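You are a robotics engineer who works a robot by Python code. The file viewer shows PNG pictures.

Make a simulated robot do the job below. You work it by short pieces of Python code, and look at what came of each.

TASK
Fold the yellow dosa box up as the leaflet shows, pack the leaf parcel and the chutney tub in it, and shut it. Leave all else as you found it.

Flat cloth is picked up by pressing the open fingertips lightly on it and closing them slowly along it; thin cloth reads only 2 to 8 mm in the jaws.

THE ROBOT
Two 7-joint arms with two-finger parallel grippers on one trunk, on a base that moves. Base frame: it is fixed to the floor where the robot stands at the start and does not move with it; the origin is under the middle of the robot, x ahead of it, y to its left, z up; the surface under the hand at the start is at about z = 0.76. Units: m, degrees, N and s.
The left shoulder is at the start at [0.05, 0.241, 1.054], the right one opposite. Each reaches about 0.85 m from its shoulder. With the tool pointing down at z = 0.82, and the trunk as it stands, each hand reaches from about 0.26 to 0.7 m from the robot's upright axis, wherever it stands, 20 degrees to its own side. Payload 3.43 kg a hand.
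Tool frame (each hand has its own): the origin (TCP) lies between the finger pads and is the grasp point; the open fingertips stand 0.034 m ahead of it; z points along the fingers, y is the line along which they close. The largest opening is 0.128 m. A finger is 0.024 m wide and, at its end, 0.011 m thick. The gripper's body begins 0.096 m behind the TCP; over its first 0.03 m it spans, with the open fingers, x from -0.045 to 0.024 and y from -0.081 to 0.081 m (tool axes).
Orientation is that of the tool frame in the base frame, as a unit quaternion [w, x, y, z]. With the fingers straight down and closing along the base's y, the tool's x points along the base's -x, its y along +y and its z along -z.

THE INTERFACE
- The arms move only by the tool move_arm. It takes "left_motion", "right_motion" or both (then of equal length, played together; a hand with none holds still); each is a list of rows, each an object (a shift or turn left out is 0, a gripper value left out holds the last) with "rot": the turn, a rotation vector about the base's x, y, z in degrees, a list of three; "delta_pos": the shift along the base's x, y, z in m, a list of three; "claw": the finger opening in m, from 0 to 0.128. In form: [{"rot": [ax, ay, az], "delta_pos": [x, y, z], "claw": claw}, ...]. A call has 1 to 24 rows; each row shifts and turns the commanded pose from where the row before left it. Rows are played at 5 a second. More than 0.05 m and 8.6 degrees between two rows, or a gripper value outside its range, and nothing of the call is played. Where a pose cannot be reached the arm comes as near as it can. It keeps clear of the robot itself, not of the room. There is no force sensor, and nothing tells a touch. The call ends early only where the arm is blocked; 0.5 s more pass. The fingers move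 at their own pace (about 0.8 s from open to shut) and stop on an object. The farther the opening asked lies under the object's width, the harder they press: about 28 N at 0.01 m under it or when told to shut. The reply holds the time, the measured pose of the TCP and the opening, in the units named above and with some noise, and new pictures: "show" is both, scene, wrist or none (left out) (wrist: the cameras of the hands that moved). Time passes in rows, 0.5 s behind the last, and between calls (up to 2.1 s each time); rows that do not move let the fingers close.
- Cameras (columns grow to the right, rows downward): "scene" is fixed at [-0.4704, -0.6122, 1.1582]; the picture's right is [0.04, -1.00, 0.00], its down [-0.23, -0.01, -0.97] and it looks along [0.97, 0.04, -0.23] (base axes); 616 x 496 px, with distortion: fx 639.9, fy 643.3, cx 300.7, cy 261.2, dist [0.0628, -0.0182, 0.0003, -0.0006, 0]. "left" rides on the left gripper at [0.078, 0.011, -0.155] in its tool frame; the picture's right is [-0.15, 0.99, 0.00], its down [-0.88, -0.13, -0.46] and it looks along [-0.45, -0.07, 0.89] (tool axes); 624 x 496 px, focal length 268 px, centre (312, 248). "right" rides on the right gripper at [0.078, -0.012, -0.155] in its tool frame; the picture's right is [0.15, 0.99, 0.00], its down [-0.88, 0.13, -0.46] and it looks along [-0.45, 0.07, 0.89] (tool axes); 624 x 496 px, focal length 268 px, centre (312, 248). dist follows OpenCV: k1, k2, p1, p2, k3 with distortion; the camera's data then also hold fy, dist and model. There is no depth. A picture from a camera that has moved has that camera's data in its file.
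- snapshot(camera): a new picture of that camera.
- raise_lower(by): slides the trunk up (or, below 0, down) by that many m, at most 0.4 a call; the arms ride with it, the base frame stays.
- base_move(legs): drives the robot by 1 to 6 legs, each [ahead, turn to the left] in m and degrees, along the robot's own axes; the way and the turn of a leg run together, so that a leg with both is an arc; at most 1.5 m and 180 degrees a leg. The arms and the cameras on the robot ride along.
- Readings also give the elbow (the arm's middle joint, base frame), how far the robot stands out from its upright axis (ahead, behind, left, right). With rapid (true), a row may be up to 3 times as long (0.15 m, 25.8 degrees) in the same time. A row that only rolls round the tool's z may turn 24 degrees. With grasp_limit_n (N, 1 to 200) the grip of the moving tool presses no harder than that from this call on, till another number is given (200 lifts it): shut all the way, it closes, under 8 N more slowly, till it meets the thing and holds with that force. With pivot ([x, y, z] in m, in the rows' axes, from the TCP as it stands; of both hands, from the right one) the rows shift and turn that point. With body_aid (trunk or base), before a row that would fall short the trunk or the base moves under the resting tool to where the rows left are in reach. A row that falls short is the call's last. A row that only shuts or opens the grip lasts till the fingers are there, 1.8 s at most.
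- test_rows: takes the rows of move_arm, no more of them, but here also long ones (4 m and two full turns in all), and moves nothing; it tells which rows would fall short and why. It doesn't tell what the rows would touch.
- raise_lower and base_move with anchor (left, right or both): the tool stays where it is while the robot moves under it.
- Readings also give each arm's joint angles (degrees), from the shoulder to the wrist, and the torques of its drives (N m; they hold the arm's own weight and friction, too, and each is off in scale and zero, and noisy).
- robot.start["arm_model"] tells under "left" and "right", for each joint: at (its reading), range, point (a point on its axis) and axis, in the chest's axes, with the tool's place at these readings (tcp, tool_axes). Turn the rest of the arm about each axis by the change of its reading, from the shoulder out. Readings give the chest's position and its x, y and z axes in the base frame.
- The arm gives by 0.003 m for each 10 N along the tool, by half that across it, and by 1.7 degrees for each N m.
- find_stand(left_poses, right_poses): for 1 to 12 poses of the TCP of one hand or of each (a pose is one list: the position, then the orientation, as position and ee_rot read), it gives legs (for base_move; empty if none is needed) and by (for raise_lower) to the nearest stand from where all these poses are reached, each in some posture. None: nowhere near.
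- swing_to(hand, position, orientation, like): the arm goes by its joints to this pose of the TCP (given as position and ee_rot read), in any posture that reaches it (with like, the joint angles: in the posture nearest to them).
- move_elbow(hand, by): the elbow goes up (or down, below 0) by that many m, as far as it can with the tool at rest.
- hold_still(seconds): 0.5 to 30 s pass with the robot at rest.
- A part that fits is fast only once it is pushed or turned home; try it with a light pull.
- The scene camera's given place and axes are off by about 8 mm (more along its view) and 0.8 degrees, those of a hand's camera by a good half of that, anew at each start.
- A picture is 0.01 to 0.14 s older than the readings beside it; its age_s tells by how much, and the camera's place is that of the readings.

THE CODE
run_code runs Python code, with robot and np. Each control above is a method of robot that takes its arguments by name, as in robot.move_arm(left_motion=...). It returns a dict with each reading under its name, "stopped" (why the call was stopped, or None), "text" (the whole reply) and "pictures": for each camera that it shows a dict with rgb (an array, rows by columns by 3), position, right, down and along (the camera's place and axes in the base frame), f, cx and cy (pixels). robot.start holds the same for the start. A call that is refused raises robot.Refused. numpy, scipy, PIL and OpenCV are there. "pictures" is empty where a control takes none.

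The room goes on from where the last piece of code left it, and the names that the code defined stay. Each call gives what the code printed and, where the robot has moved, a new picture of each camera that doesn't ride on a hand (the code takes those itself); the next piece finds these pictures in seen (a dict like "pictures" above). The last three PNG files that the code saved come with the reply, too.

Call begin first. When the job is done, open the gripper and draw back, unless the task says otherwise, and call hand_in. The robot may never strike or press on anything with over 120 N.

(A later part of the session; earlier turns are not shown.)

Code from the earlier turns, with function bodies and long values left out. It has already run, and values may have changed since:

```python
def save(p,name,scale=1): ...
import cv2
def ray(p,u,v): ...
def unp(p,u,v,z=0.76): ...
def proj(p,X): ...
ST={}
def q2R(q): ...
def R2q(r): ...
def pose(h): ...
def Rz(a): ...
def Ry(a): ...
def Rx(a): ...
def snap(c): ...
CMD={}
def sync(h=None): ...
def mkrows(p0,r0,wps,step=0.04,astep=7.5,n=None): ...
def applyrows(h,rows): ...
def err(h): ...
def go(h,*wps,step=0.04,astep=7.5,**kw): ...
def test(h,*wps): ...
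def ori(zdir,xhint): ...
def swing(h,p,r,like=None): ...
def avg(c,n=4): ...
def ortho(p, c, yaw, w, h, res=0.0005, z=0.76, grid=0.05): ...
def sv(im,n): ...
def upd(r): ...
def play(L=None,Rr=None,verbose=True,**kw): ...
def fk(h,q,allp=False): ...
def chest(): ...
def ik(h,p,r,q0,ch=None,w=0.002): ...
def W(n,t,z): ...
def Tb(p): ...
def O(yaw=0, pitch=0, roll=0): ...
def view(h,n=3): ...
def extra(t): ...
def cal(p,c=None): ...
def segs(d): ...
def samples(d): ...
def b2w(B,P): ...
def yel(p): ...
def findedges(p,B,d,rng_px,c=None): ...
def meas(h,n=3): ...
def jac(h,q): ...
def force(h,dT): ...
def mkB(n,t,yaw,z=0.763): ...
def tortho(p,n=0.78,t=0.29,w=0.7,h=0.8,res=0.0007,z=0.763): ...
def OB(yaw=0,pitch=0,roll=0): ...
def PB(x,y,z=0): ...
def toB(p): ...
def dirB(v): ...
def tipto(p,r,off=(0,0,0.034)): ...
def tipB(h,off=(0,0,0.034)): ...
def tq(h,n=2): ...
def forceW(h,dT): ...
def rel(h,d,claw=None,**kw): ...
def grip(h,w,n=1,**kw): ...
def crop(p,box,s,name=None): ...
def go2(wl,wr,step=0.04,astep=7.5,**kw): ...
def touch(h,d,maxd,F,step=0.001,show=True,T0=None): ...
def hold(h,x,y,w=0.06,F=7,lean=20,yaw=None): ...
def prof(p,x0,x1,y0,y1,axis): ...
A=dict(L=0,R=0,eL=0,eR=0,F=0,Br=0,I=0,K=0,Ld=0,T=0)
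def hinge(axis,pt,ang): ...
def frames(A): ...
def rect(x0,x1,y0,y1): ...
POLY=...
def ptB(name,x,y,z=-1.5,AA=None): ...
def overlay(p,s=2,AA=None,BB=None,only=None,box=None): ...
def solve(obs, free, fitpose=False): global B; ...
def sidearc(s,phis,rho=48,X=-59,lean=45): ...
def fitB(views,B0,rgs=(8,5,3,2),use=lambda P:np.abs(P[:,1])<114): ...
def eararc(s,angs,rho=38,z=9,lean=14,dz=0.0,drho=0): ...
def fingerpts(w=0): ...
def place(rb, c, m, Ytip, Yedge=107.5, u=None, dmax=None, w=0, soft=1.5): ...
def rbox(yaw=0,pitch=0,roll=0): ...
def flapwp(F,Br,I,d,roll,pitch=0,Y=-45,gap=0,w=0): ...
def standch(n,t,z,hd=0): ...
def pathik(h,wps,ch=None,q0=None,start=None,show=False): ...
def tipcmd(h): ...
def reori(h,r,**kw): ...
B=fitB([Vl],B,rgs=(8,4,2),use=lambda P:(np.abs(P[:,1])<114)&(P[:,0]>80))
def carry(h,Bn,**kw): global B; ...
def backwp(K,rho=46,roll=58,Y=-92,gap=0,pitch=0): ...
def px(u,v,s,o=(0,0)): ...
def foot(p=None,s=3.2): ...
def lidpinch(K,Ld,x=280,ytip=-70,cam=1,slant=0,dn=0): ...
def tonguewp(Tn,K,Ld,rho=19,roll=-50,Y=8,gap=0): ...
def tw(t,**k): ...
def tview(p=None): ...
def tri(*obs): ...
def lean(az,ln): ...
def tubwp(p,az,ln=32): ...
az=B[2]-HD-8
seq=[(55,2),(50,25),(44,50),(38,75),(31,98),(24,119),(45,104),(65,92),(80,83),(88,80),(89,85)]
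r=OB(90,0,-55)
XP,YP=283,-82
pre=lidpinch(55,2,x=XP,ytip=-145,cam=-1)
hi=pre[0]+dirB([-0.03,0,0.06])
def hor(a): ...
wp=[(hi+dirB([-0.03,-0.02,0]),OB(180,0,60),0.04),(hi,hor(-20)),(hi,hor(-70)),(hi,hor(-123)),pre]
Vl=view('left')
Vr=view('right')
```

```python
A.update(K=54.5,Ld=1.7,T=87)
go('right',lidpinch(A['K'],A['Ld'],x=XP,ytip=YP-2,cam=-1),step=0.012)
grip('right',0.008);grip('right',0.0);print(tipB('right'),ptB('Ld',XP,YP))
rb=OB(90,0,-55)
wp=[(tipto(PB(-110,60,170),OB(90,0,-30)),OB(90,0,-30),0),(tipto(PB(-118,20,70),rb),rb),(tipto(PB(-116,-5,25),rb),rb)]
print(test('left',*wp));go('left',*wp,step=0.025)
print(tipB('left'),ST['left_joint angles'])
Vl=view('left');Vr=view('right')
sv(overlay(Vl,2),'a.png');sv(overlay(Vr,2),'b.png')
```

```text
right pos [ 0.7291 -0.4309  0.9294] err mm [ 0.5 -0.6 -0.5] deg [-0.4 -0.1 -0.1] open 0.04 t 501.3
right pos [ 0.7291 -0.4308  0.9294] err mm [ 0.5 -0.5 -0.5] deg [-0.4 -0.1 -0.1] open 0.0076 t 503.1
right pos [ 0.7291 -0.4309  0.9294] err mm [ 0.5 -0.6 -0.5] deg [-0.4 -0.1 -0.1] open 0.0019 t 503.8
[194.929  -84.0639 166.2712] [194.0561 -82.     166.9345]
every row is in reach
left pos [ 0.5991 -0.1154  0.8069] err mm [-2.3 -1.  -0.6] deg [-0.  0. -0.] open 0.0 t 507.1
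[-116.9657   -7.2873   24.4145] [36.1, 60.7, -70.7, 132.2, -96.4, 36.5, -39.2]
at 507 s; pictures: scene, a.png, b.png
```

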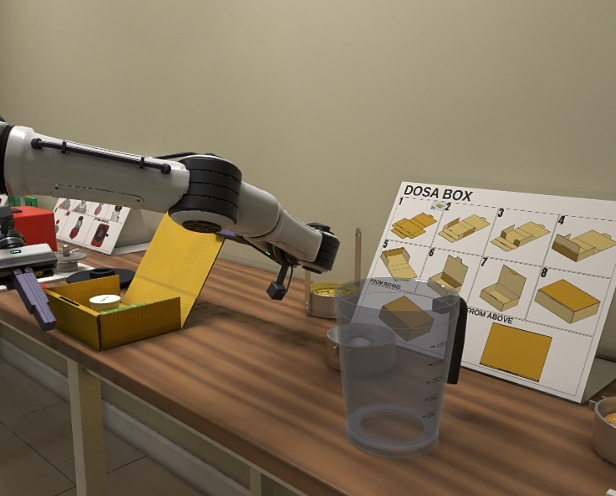

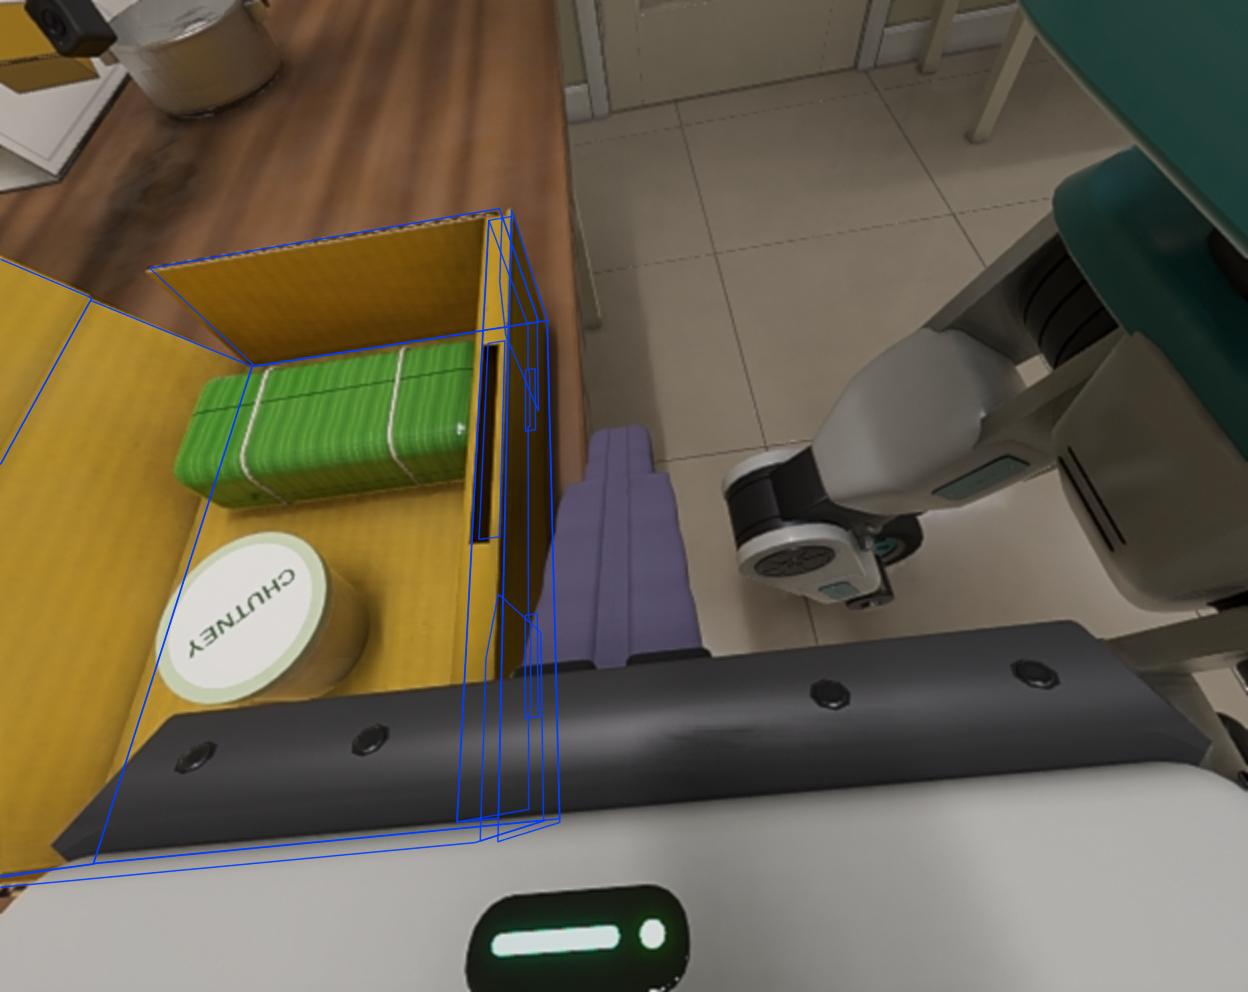

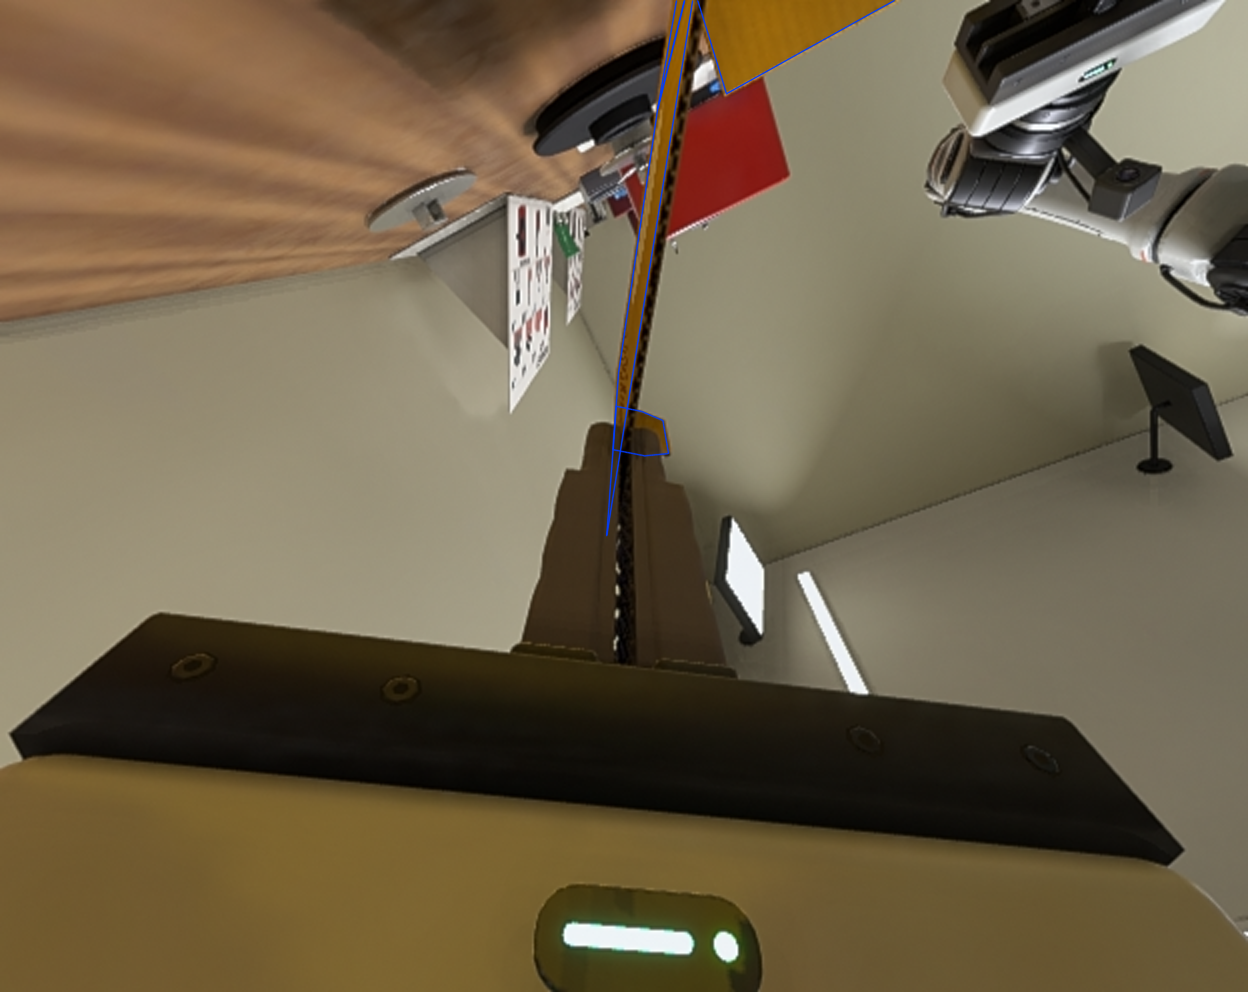

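```python
rb=Rz(B[2])*Rz(8)*rbox(90,0,-55);print(rb.apply([0,0,1])@dirB([1,0,0]))
go('left',(tipto(PB(-108,38,25),rb),rb),step=0.015);print(ST['left_joint angles'])
def lp(k,l,**kw): return lidpinch(k,l,x=XP,ytip=YP-2,cam=-1,**kw)
go('right',*[lp(k,l) for k,l in[(53,12),(51,25),(48,38),(45,50),(42,62),(38,75)]],step=0.012,astep=4)
A.update(K=38,Ld=75)
sv(np.hstack([overlay(view('left'),1.5),overlay(view('right'),1.5)]),'a.png');print(ST['right_joint angles'],Tb(ST['right_elbow']))
```

```text
0.11400393016147603
left pos [ 0.6343 -0.0885  0.8064] err mm [ 0.5 -2.2 -1.1] deg [ 0.1 -0.2  0.3] open 0.0 t 508.1
[31.8, 71.1, -69.1, 135.3, -95.4, 28.7, -39.3]
right pos [ 0.6436 -0.347   0.9306] err mm [1.1 1.3 0.9] deg [-0.  -0.3 -0.2] open 0.0019 t 512.1
[71.8, 56.3, -97.5, 89.9, 5.8, 55.9, 39.1] [ 0.4693 -0.2011  1.0512]
at 512 s; pictures: scene, a.png
```

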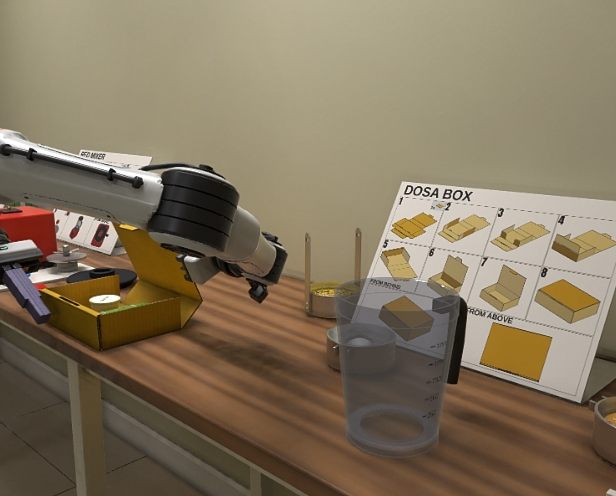

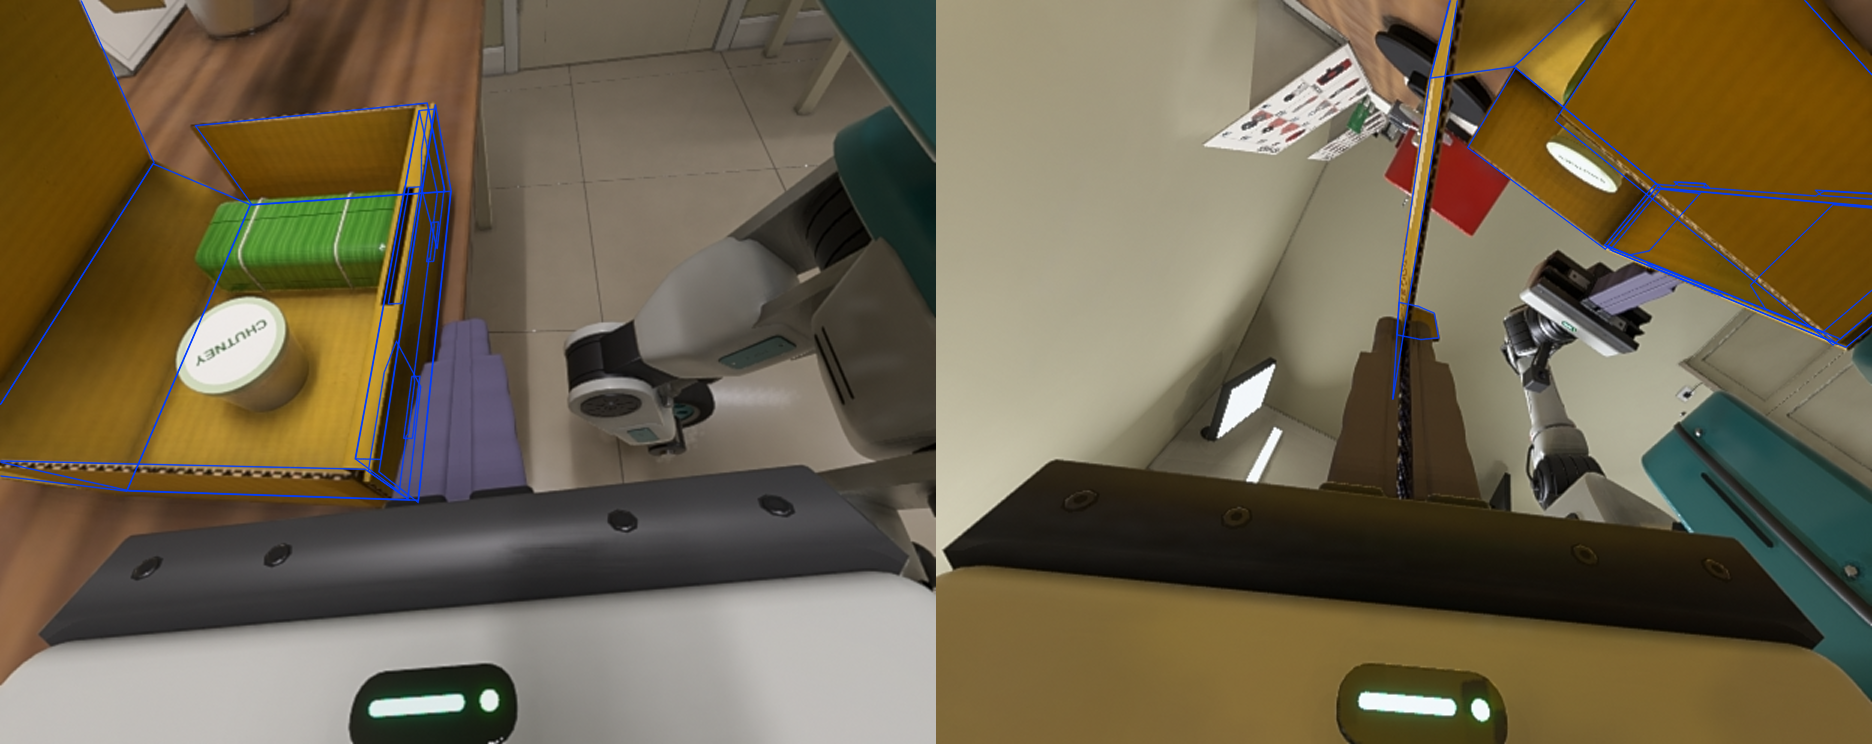

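```python
go('right',*[lp(k,l) for k,l in[(35,87),(31,98),(28,108),(25,115),(24,120)]],step=0.01,astep=4)
A.update(K=24,Ld=120)
upd(robot.hold_still(seconds=8))
sv(np.hstack([overlay(view('left'),1.5),overlay(view('right'),1.5)]),'a.png');print(ST['right_joint angles'],Tb(ST['right_elbow']))
```

```text
right pos [ 0.6075 -0.3129  0.8703] err mm [1.4 0.7 0.6] deg [-0.3 -0.6  0. ] open 0.0026 t 514.7
[56.8, 58.8, -90.5, 93.9, 1.0, 54.2, 1.0] [ 0.4413 -0.2124  1.0128]
at 523 s; pictures: scene, a.png
```

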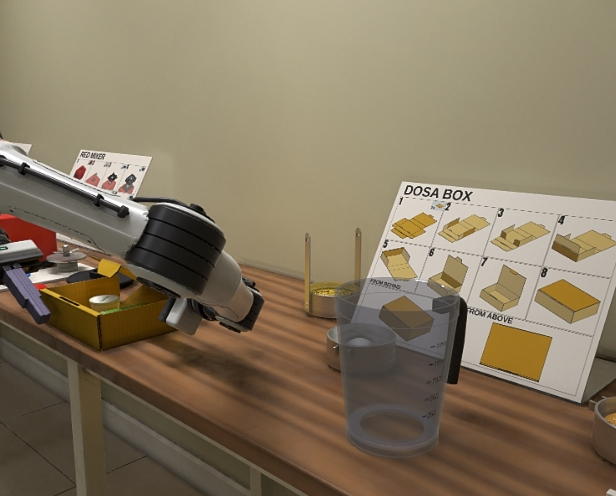

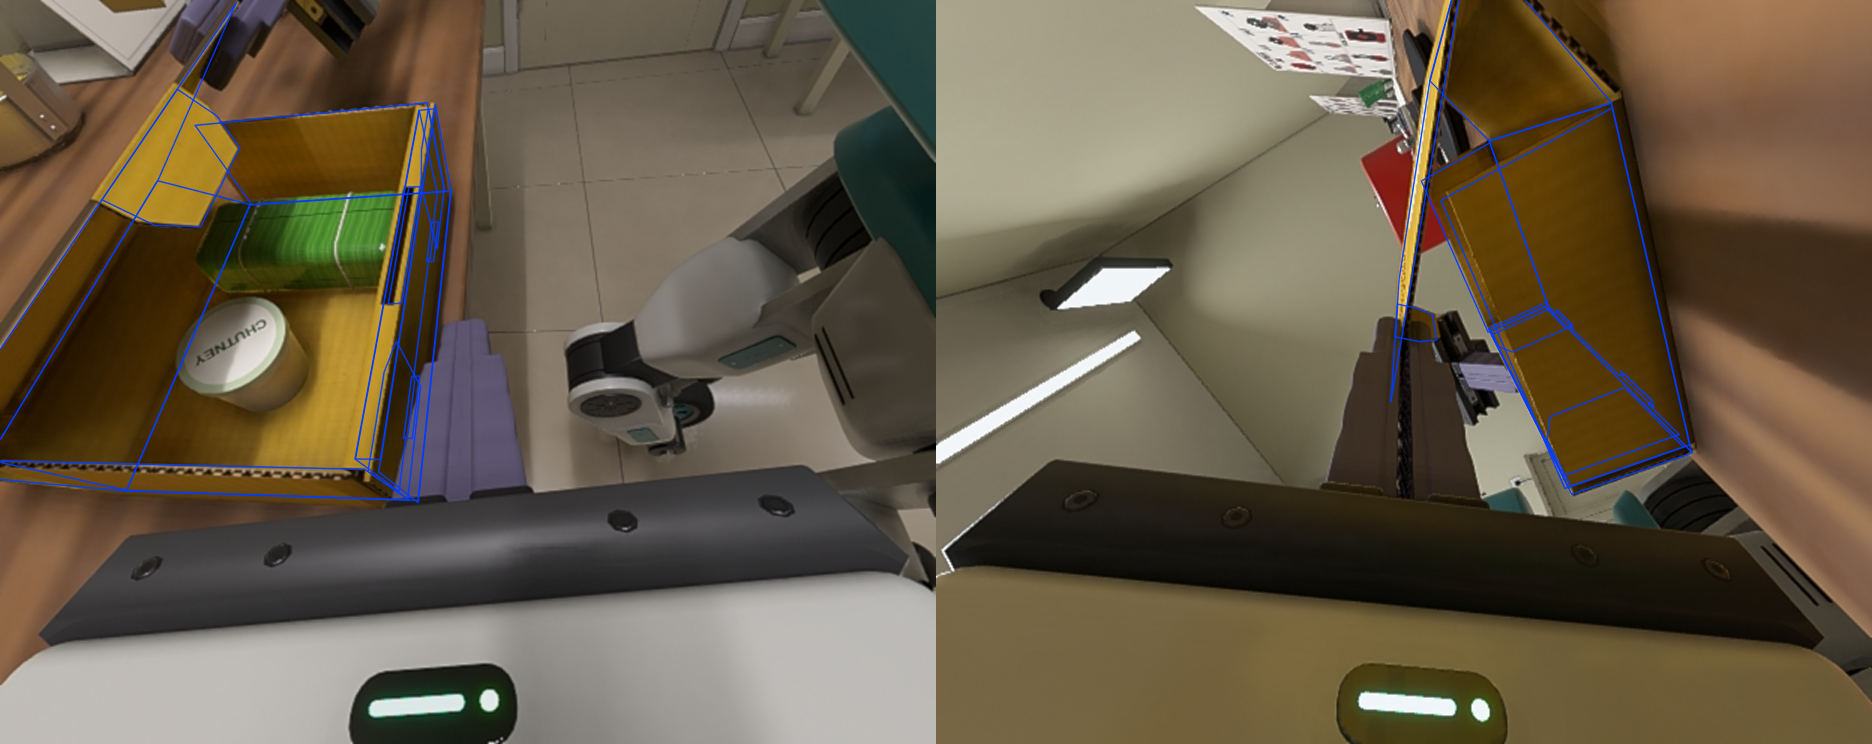

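```python
print(A, B)
print(err('left'), err('right'))
print(tipB('left'), tipB('right'))
```

```text
{'L': 89.4, 'R': 90.0, 'eL': 90.0, 'eR': 90.0, 'F': 90.0, 'Br': 90, 'I': 90, 'K': 24, 'Ld': 120, 'T': 87} [  0.6695  -0.211  -43.6344   0.763 ]
(array([-1.6299, -1.0697,  0.1984]), array([ 0.0654, -0.0495,  0.094 ])) (array([1.462 , 0.5763, 0.0513]), array([-0.4278, -0.5589,  0.0702]))
[-108.3995   36.1352   25.1585] [ 25.5121 -82.5741 106.8448]
at 523 s; pictures: none, as the robot has not moved
```

```python
pl=view('left');pr=view('right');ps=avg('scene')
sv(overlay(pl,2),'l.png');sv(overlay(pr,2),'r.png');sv(cv2.resize(ps['rgb'],None,fx=2,fy=2,interpolation=cv2.INTER_CUBIC),'s.png')
print(XP,YP)
for k,v in POLY.items(): print(k,v)
```

```text
283 -82
floor [[(-82.5, -111), (79, -111), (79, 111), (-82.5, 111)], [(-75.8, 43), (-71.1, 43), (-71.1, 79.7), (-75.8, 79.7)], [(-75.8, -43), (-71.1, -43), (-71.1, -79.7), (-75.8, -79.7)]]
L [[(-78, 111), (77.5, 111), (77.5, 173.7), (-78, 173.7)]]
R [[(-78, -111), (77.5, -111), (77.5, -173.7), (-78, -173.7)]]
eL [[(-78, 114), (-78, 170.4), (-118, 170.4), (-137.8, 162), (-137.8, 114)]]
eR [[(-78, -114), (-78, -170.4), (-118, -170.4), (-137.8, -162), (-137.8, -114)]]
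F [[(-143.2, -112), (-82.5, -112), (-82.5, 112), (-143.2, 112)]]
Br [[(-152.8, -107.5), (-143.2, -107.5), (-143.2, 107.5), (-152.8, 107.5)], [(-150.7, -38), (-144.6, -38), (-144.6, 38), (-150.7, 38)]]
I [[(-152.8, 107.5), (-211.5, 107.5), (-211.5, 79), (-214.4, 77), (-214.4, 46), (-211.5, 44), (-211.5, -44), (-214.4, -46), (-214.4, -77), (-211.5, -79), (-211.5, -107.5), (-152.8, -107.5)]]
K [[(79, -111.2), (143.4, -111.2), (143.4, 111.2), (79, 111.2)]]
Ld [[(143.4, -112.8), (300.6, -112.8), (300.6, 112.8), (143.4, 112.8)]]
T [[(300.6, 34), (316, 34), (328.3, 25), (328.3, -25), (316, -34), (300.6, -34)]]
at 523 s; pictures: l.png, r.png, s.png
```

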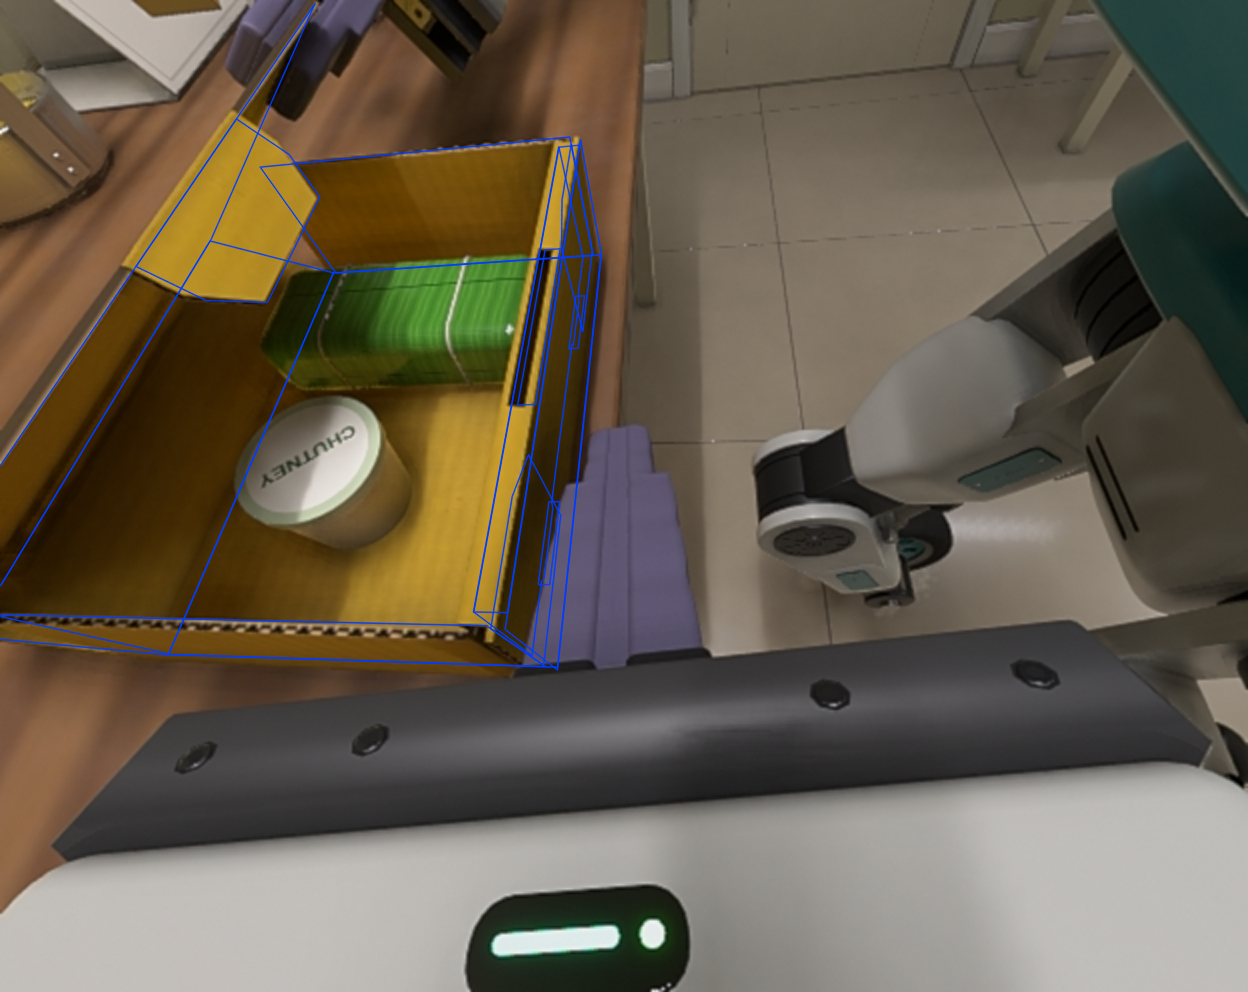

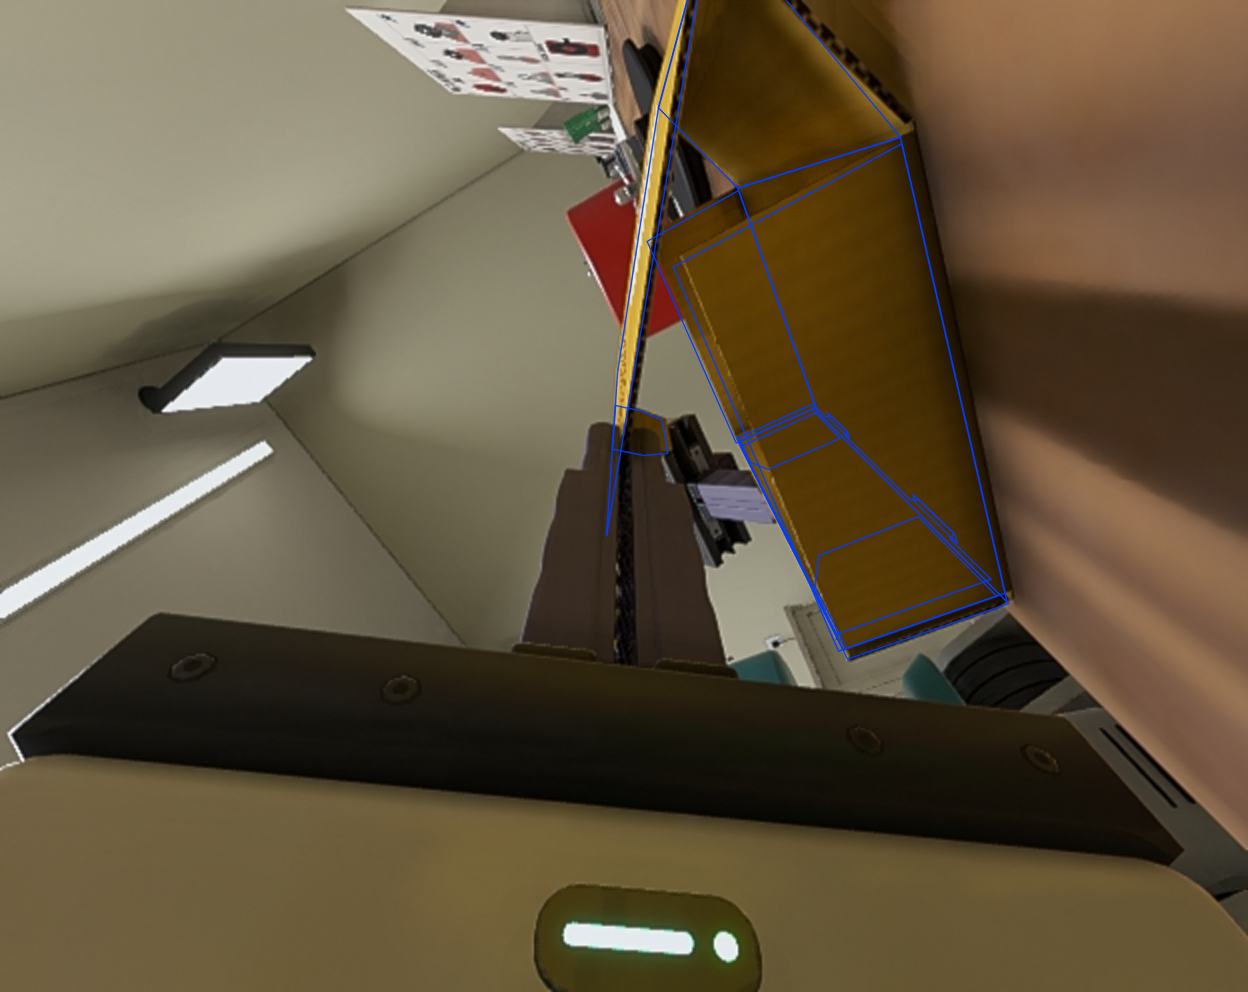

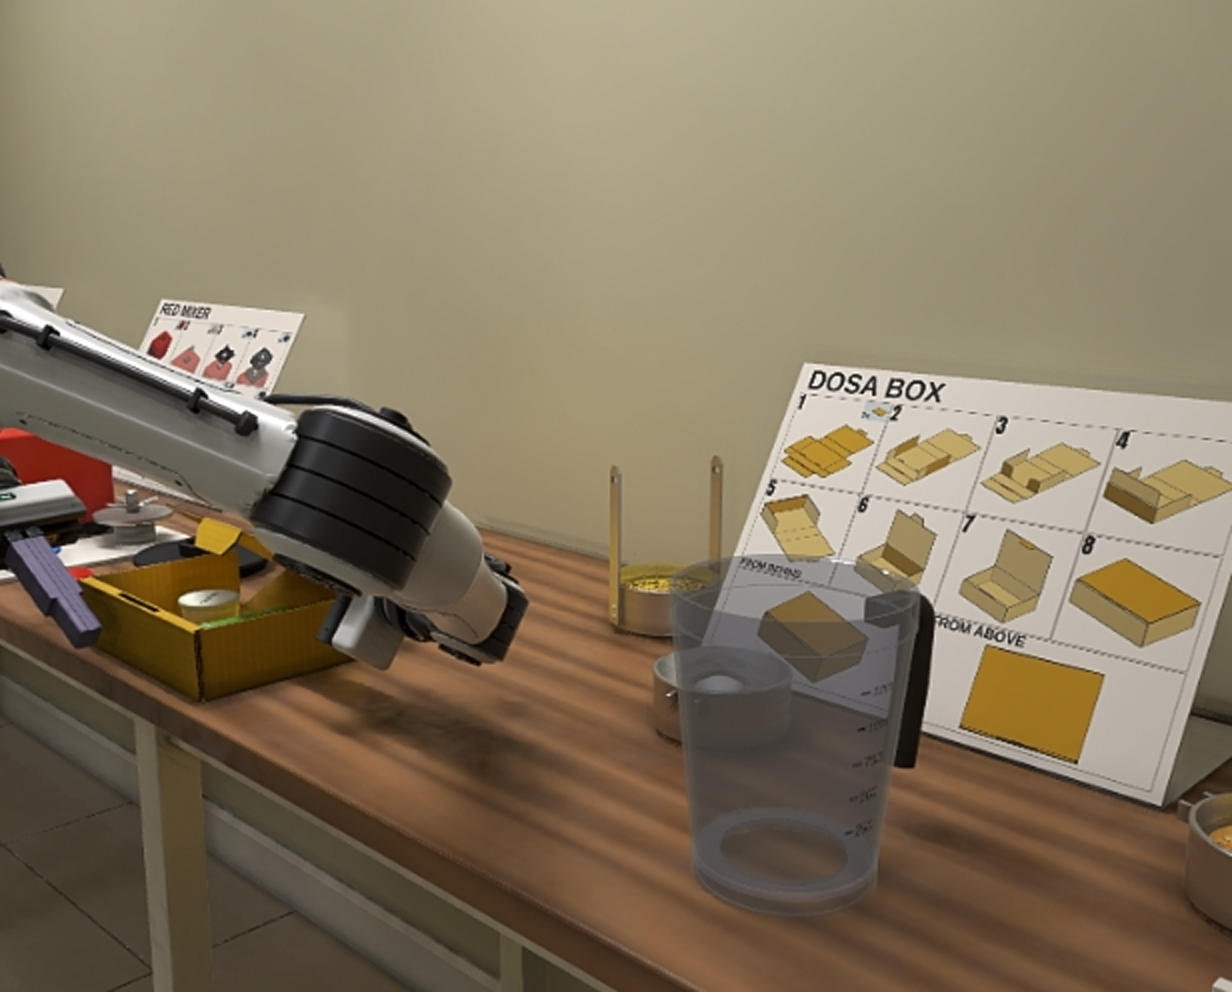

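```python
rel('left',[9,0,0])
print(tipB('left'))
print(test('right',lp(45,104),lp(65,92)))
go('right',lp(35,112),lp(45,104),lp(55,98),step=0.012,astep=4)
A.update(K=55,Ld=98)
print(err('right'),tipB('right'))
pl=view('left');pr=view('right')
sv(overlay(pl,3,box=(0,0,400,350)),'l.png');sv(overlay(pr,2),'r.png')
```

```text
left pos [ 0.6393 -0.0943  0.8087] err mm [-1.  -1.8  1.2] deg [ 0.  -0.1  0. ] open 0.0 t 523.3
[-98.5259  36.0286  26.1703]
every row is in reach
right pos [ 0.5818 -0.2893  0.876 ] err mm [-0.2  1.3 -1.6] deg [-0.1 -0.1 -0.4] open 0.0024 t 524.7
(array([-0.2081,  1.2701, -1.6305]), array([-0.0791, -0.0618, -0.3519])) [ -9.2644 -83.225  112.9915]
at 525 s; pictures: scene, l.png, r.png
```

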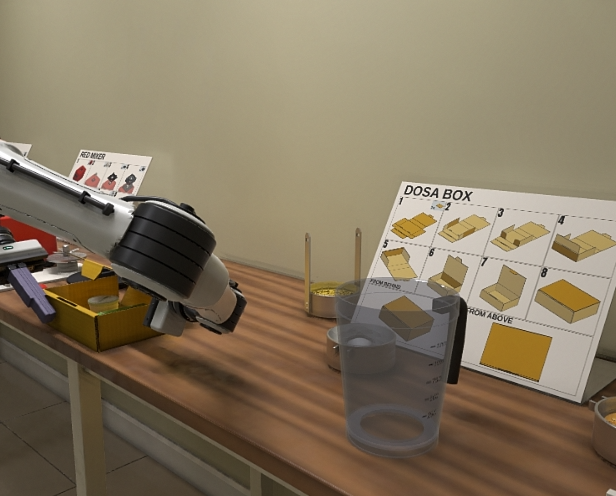

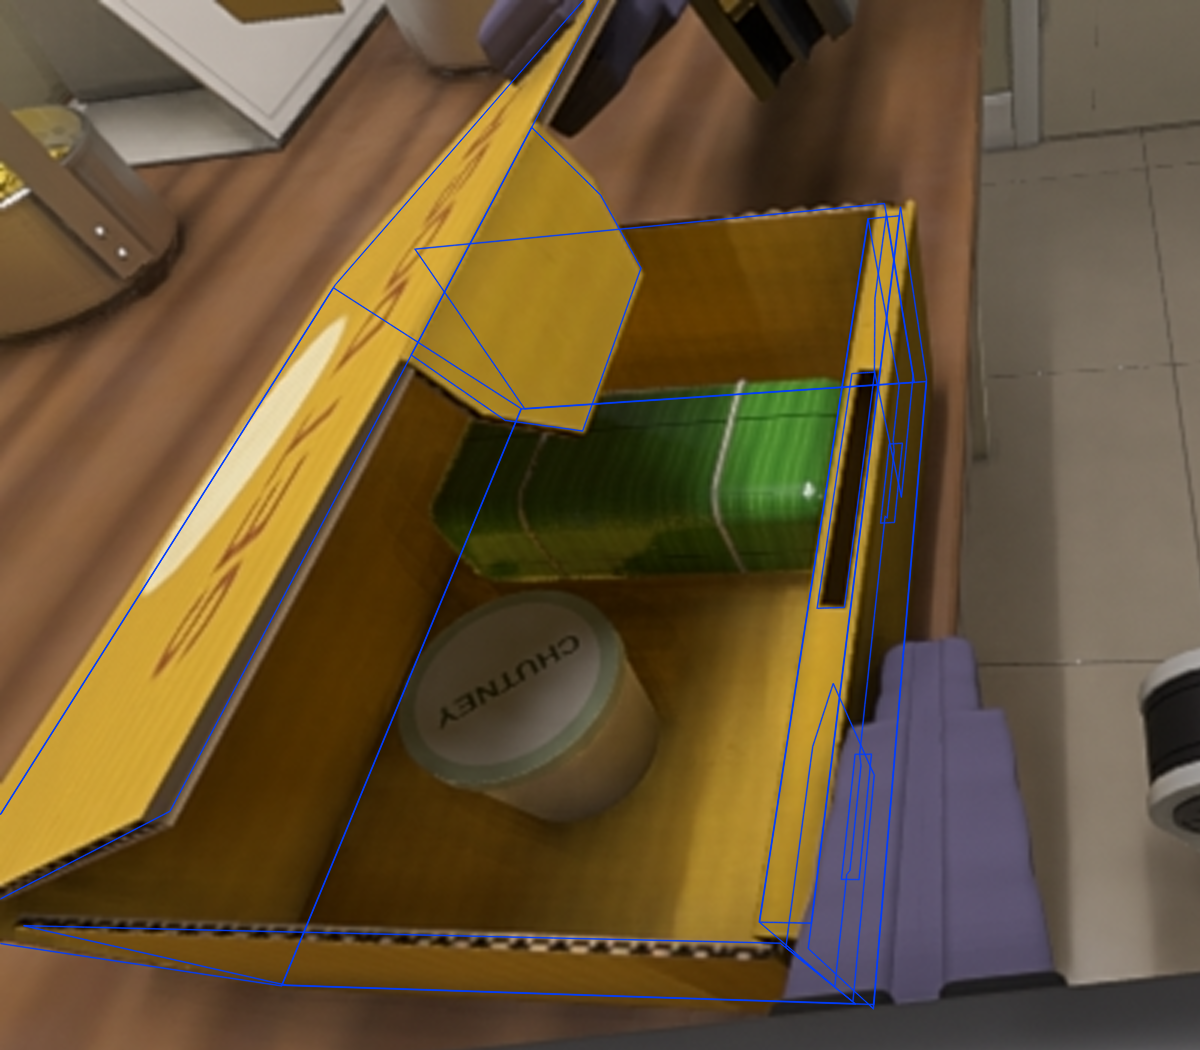

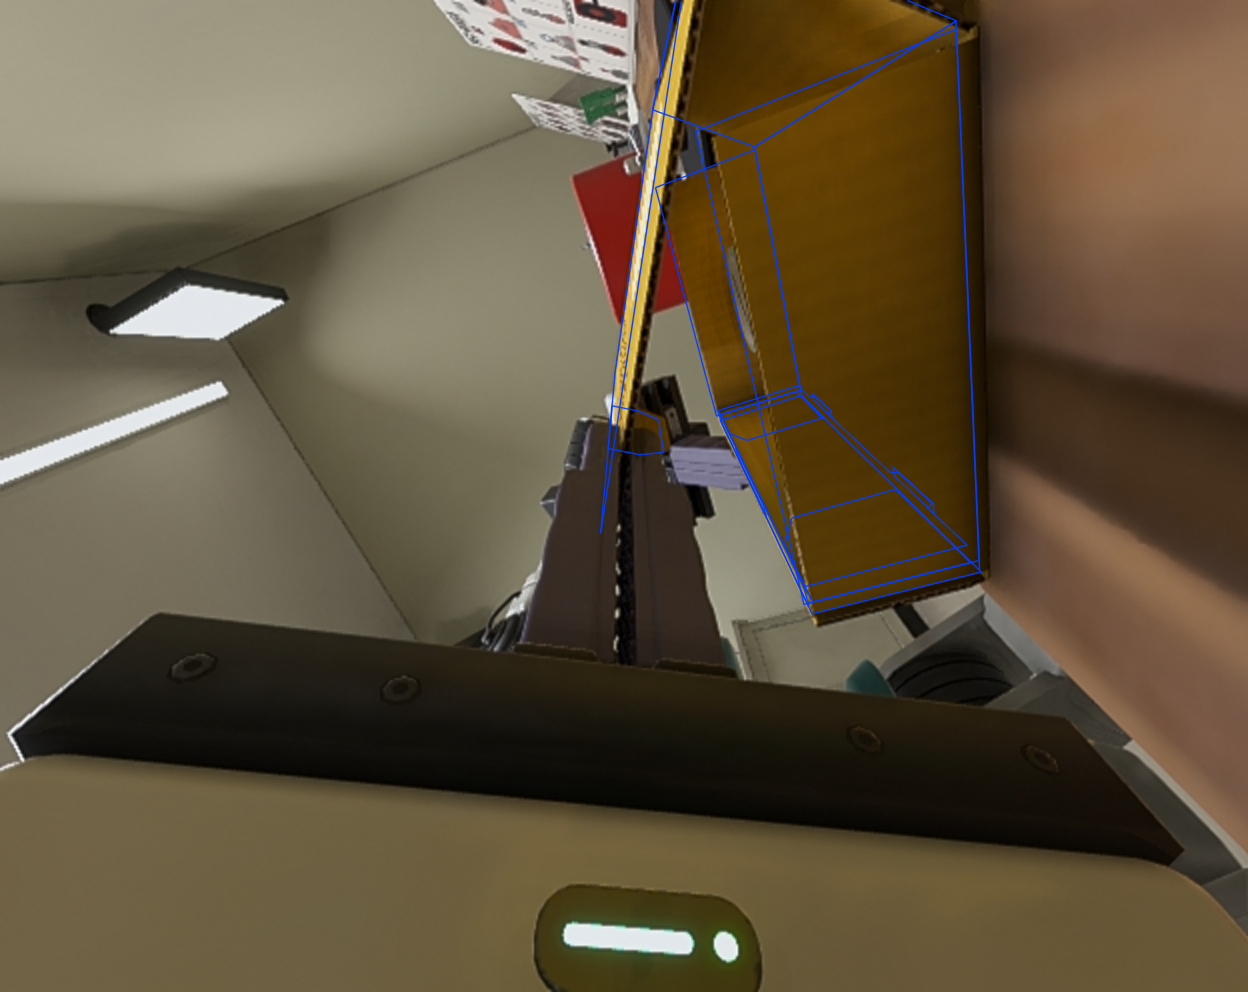

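```python
go('right',lp(63,93),lp(72,87),step=0.008,astep=3)
A.update(K=72,Ld=87)
print(err('right'),tipB('right'),tipB('left'))
pl=view('left');pr=view('right')
sv(overlay(pl,3,box=(0,0,400,350)),'l.png');sv(overlay(pr,2),'r.png')
```

```text
right pos [ 0.5661 -0.274   0.8725] err mm [ 0.7  0.7 -0.3] deg [-0.2 -0.2 -0.6] open 0.0024 t 526.0
(array([ 0.7246,  0.712 , -0.2762]), array([-0.2425, -0.1519, -0.5979])) [-31.0391 -82.9865 109.4589] [-98.9466  36.0284  26.0029]
at 526 s; pictures: scene, l.png, r.png
```

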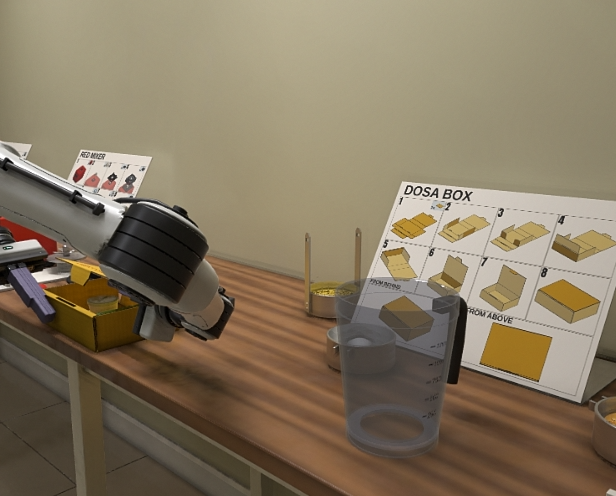

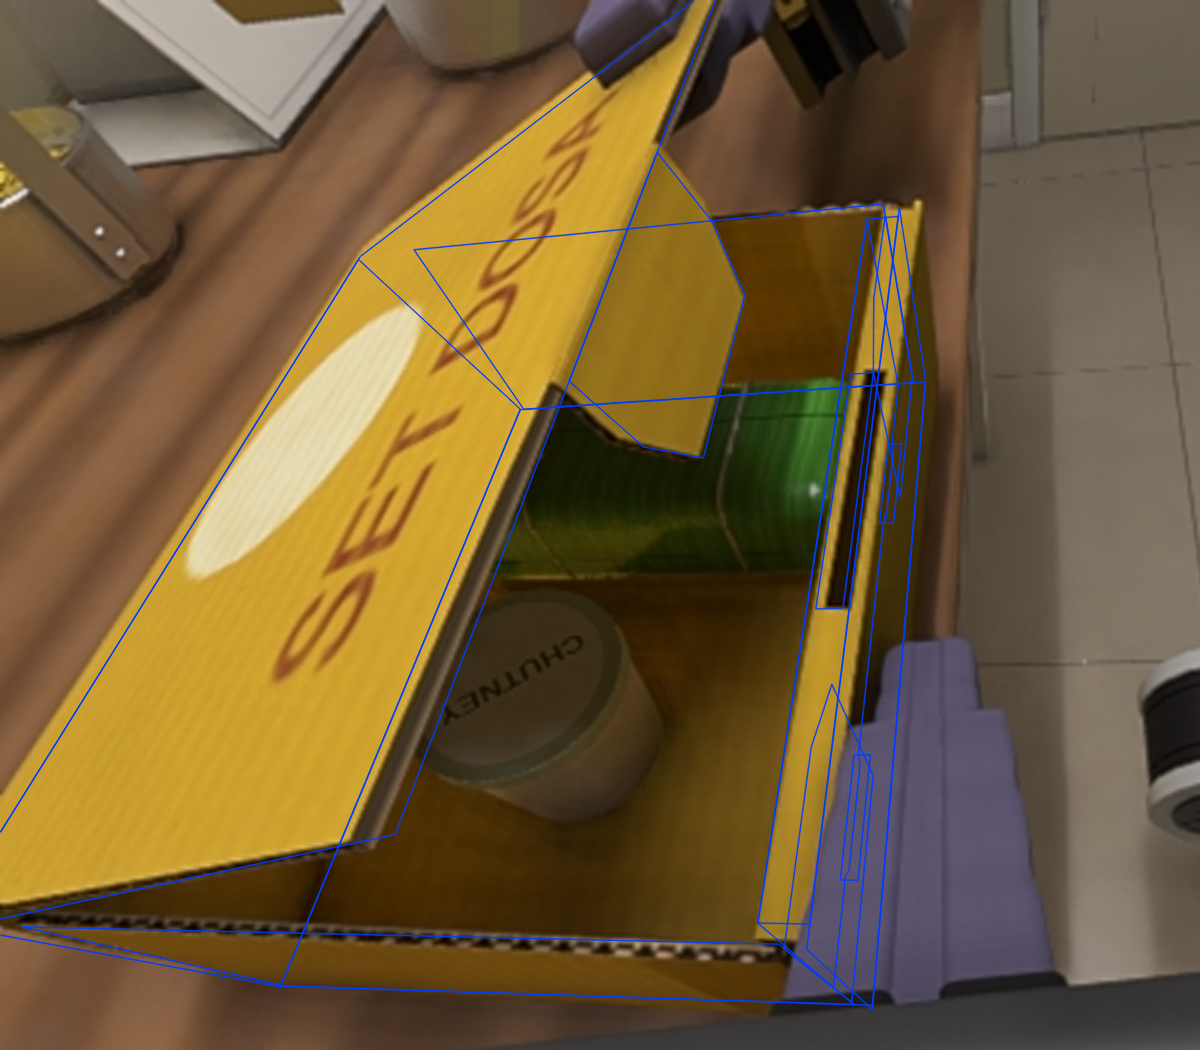

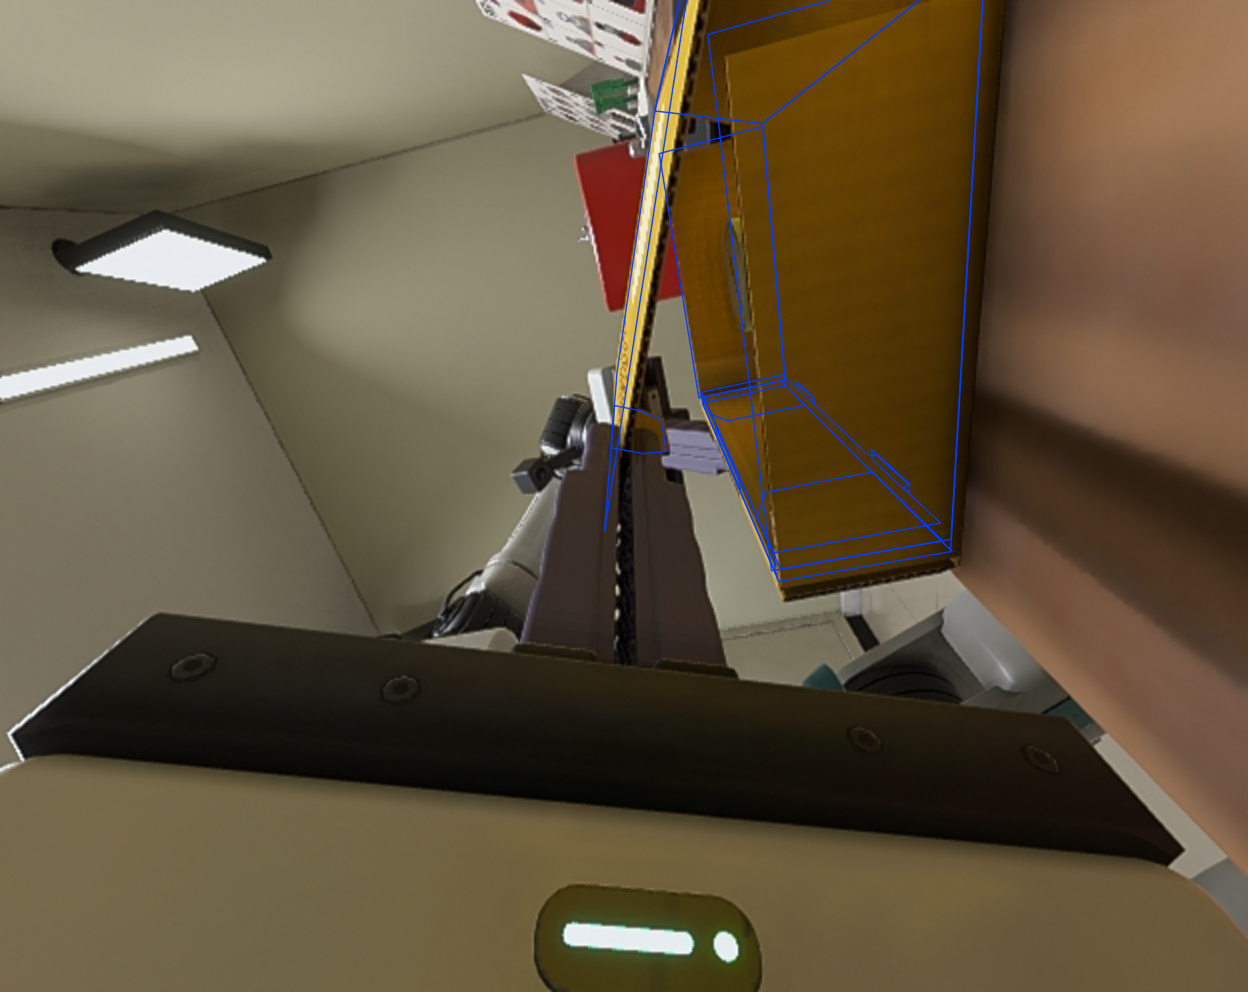

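```python
B0=B.copy()
def u3(u,v,s=3,o=(0,0)): return ((u+.5)/s-.5+o[0],(v+.5)/s-.5+o[1])
obs=[(pl,'Br',-150.7,38,*u3(825,607)),(pl,'Br',-144.6,38,*u3(850,607)),(pl,'Br',-150.7,-38,*u3(863,371)),(pl,'Br',-144.6,-38,*u3(885,371)),
     (pl,'F',-143.2,-112,*u3(917,206)),(pl,'Br',-152.8,107.5,*u3(758,938))]
solve(obs,[],True)
print(B,B0)
Bn=B.copy();B=B0.copy()
for yaw,dy in ((8,-22),(12,-22),(15,-30),(20,-45)):
    r=Rz(B[2])*Rz(yaw)*rbox(90,0,-55)
    print(yaw,dy,test('left',(tipto(PB(-99,38+dy,25),r),r)))
print(ST['left'] if 'left' in ST else ST.keys())
```

```text
{} [-2.5  1.4 -1.3] res [-0.5  1.6  0.3  1.5  0.2  1.5  0.5  1.1 -0.4  0.6  0.3 -3.4]
[  0.667   -0.2095 -44.9065   0.763 ] [  0.6695  -0.211  -43.6344   0.763 ]
8 -22 every row is in reach
12 -22 every row is in reach
15 -30 every row is in reach
20 -45 every row is in reach
dict_keys(['stopped', 'time_s', 'left_position', 'left_ee_rot', 'left_opening', 'left_joint angles', 'left_joint torques', 'left_elbow', 'right_position', 'right_ee_rot', 'right_opening', 'right_joint angles', 'right_joint torques', 'right_elbow', 'trunk travel left (down, up)', 'robot x, y, heading', 'stands out', 'chest position', 'chest axes', "right joints allow a turn about the tool's z of", 'taken', 'right hand out of reach, approached as far as the arm can', "left joints allow a turn about the tool's z of", 'left hand out of reach, approached as far as the arm can'])
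at 526 s; pictures: scene
```

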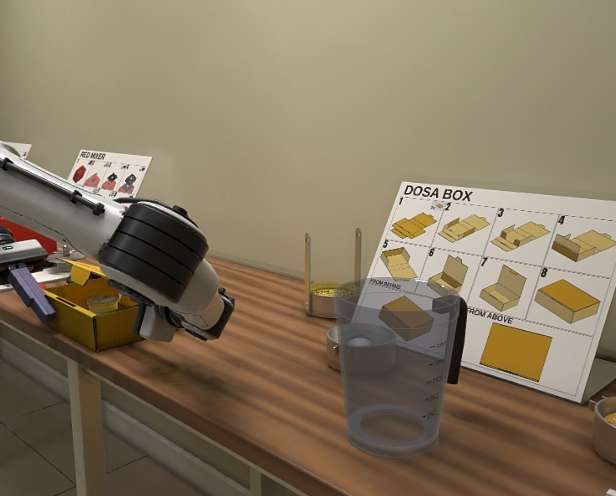

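```python
go('right',lp(63,92),lp(55,95),step=0.008,astep=3)
A.update(K=55,Ld=95)
r=Rz(B[2])*Rz(15)*rbox(90,0,-55)
rel('left',[-5,0,0])
go('left',(tipto(PB(-105,15,27),r),r),step=0.015,astep=4)
go('left',(tipto(PB(-98,15,27),r),r),step=0.003)
print(tipB('left'),err('left'))
pl=view('left');pr=view('right')
sv(overlay(pl,3,box=(0,0,400,350)),'l.png');sv(overlay(pr,2),'r.png')
```

```text
right pos [ 0.5851 -0.2932  0.8838] err mm [ 0.6 -0.2 -0.3] deg [ 0.1 -0.1  0. ] open 0.0024 t 527.2
left pos [ 0.6362 -0.0913  0.8084] err mm [-0.5 -2.2  0.9] deg [ 0.2 -0.1  0.2] open 0.0 t 527.7
left pos [ 0.6149 -0.1036  0.8109] err mm [-2.4 -0.4  1.4] deg [-0. -0.  0.] open 0.0 t 528.6
left pos [ 0.6215 -0.1087  0.8099] err mm [-0.8 -0.6  0.4] deg [ 0.1 -0.1  0. ] open 0.0 t 529.4
[-98.1595  14.03    27.3272] (array([-0.8167, -0.6315,  0.3984]), array([ 0.1333, -0.0619,  0.0254]))
at 529 s; pictures: scene, l.png, r.png
```

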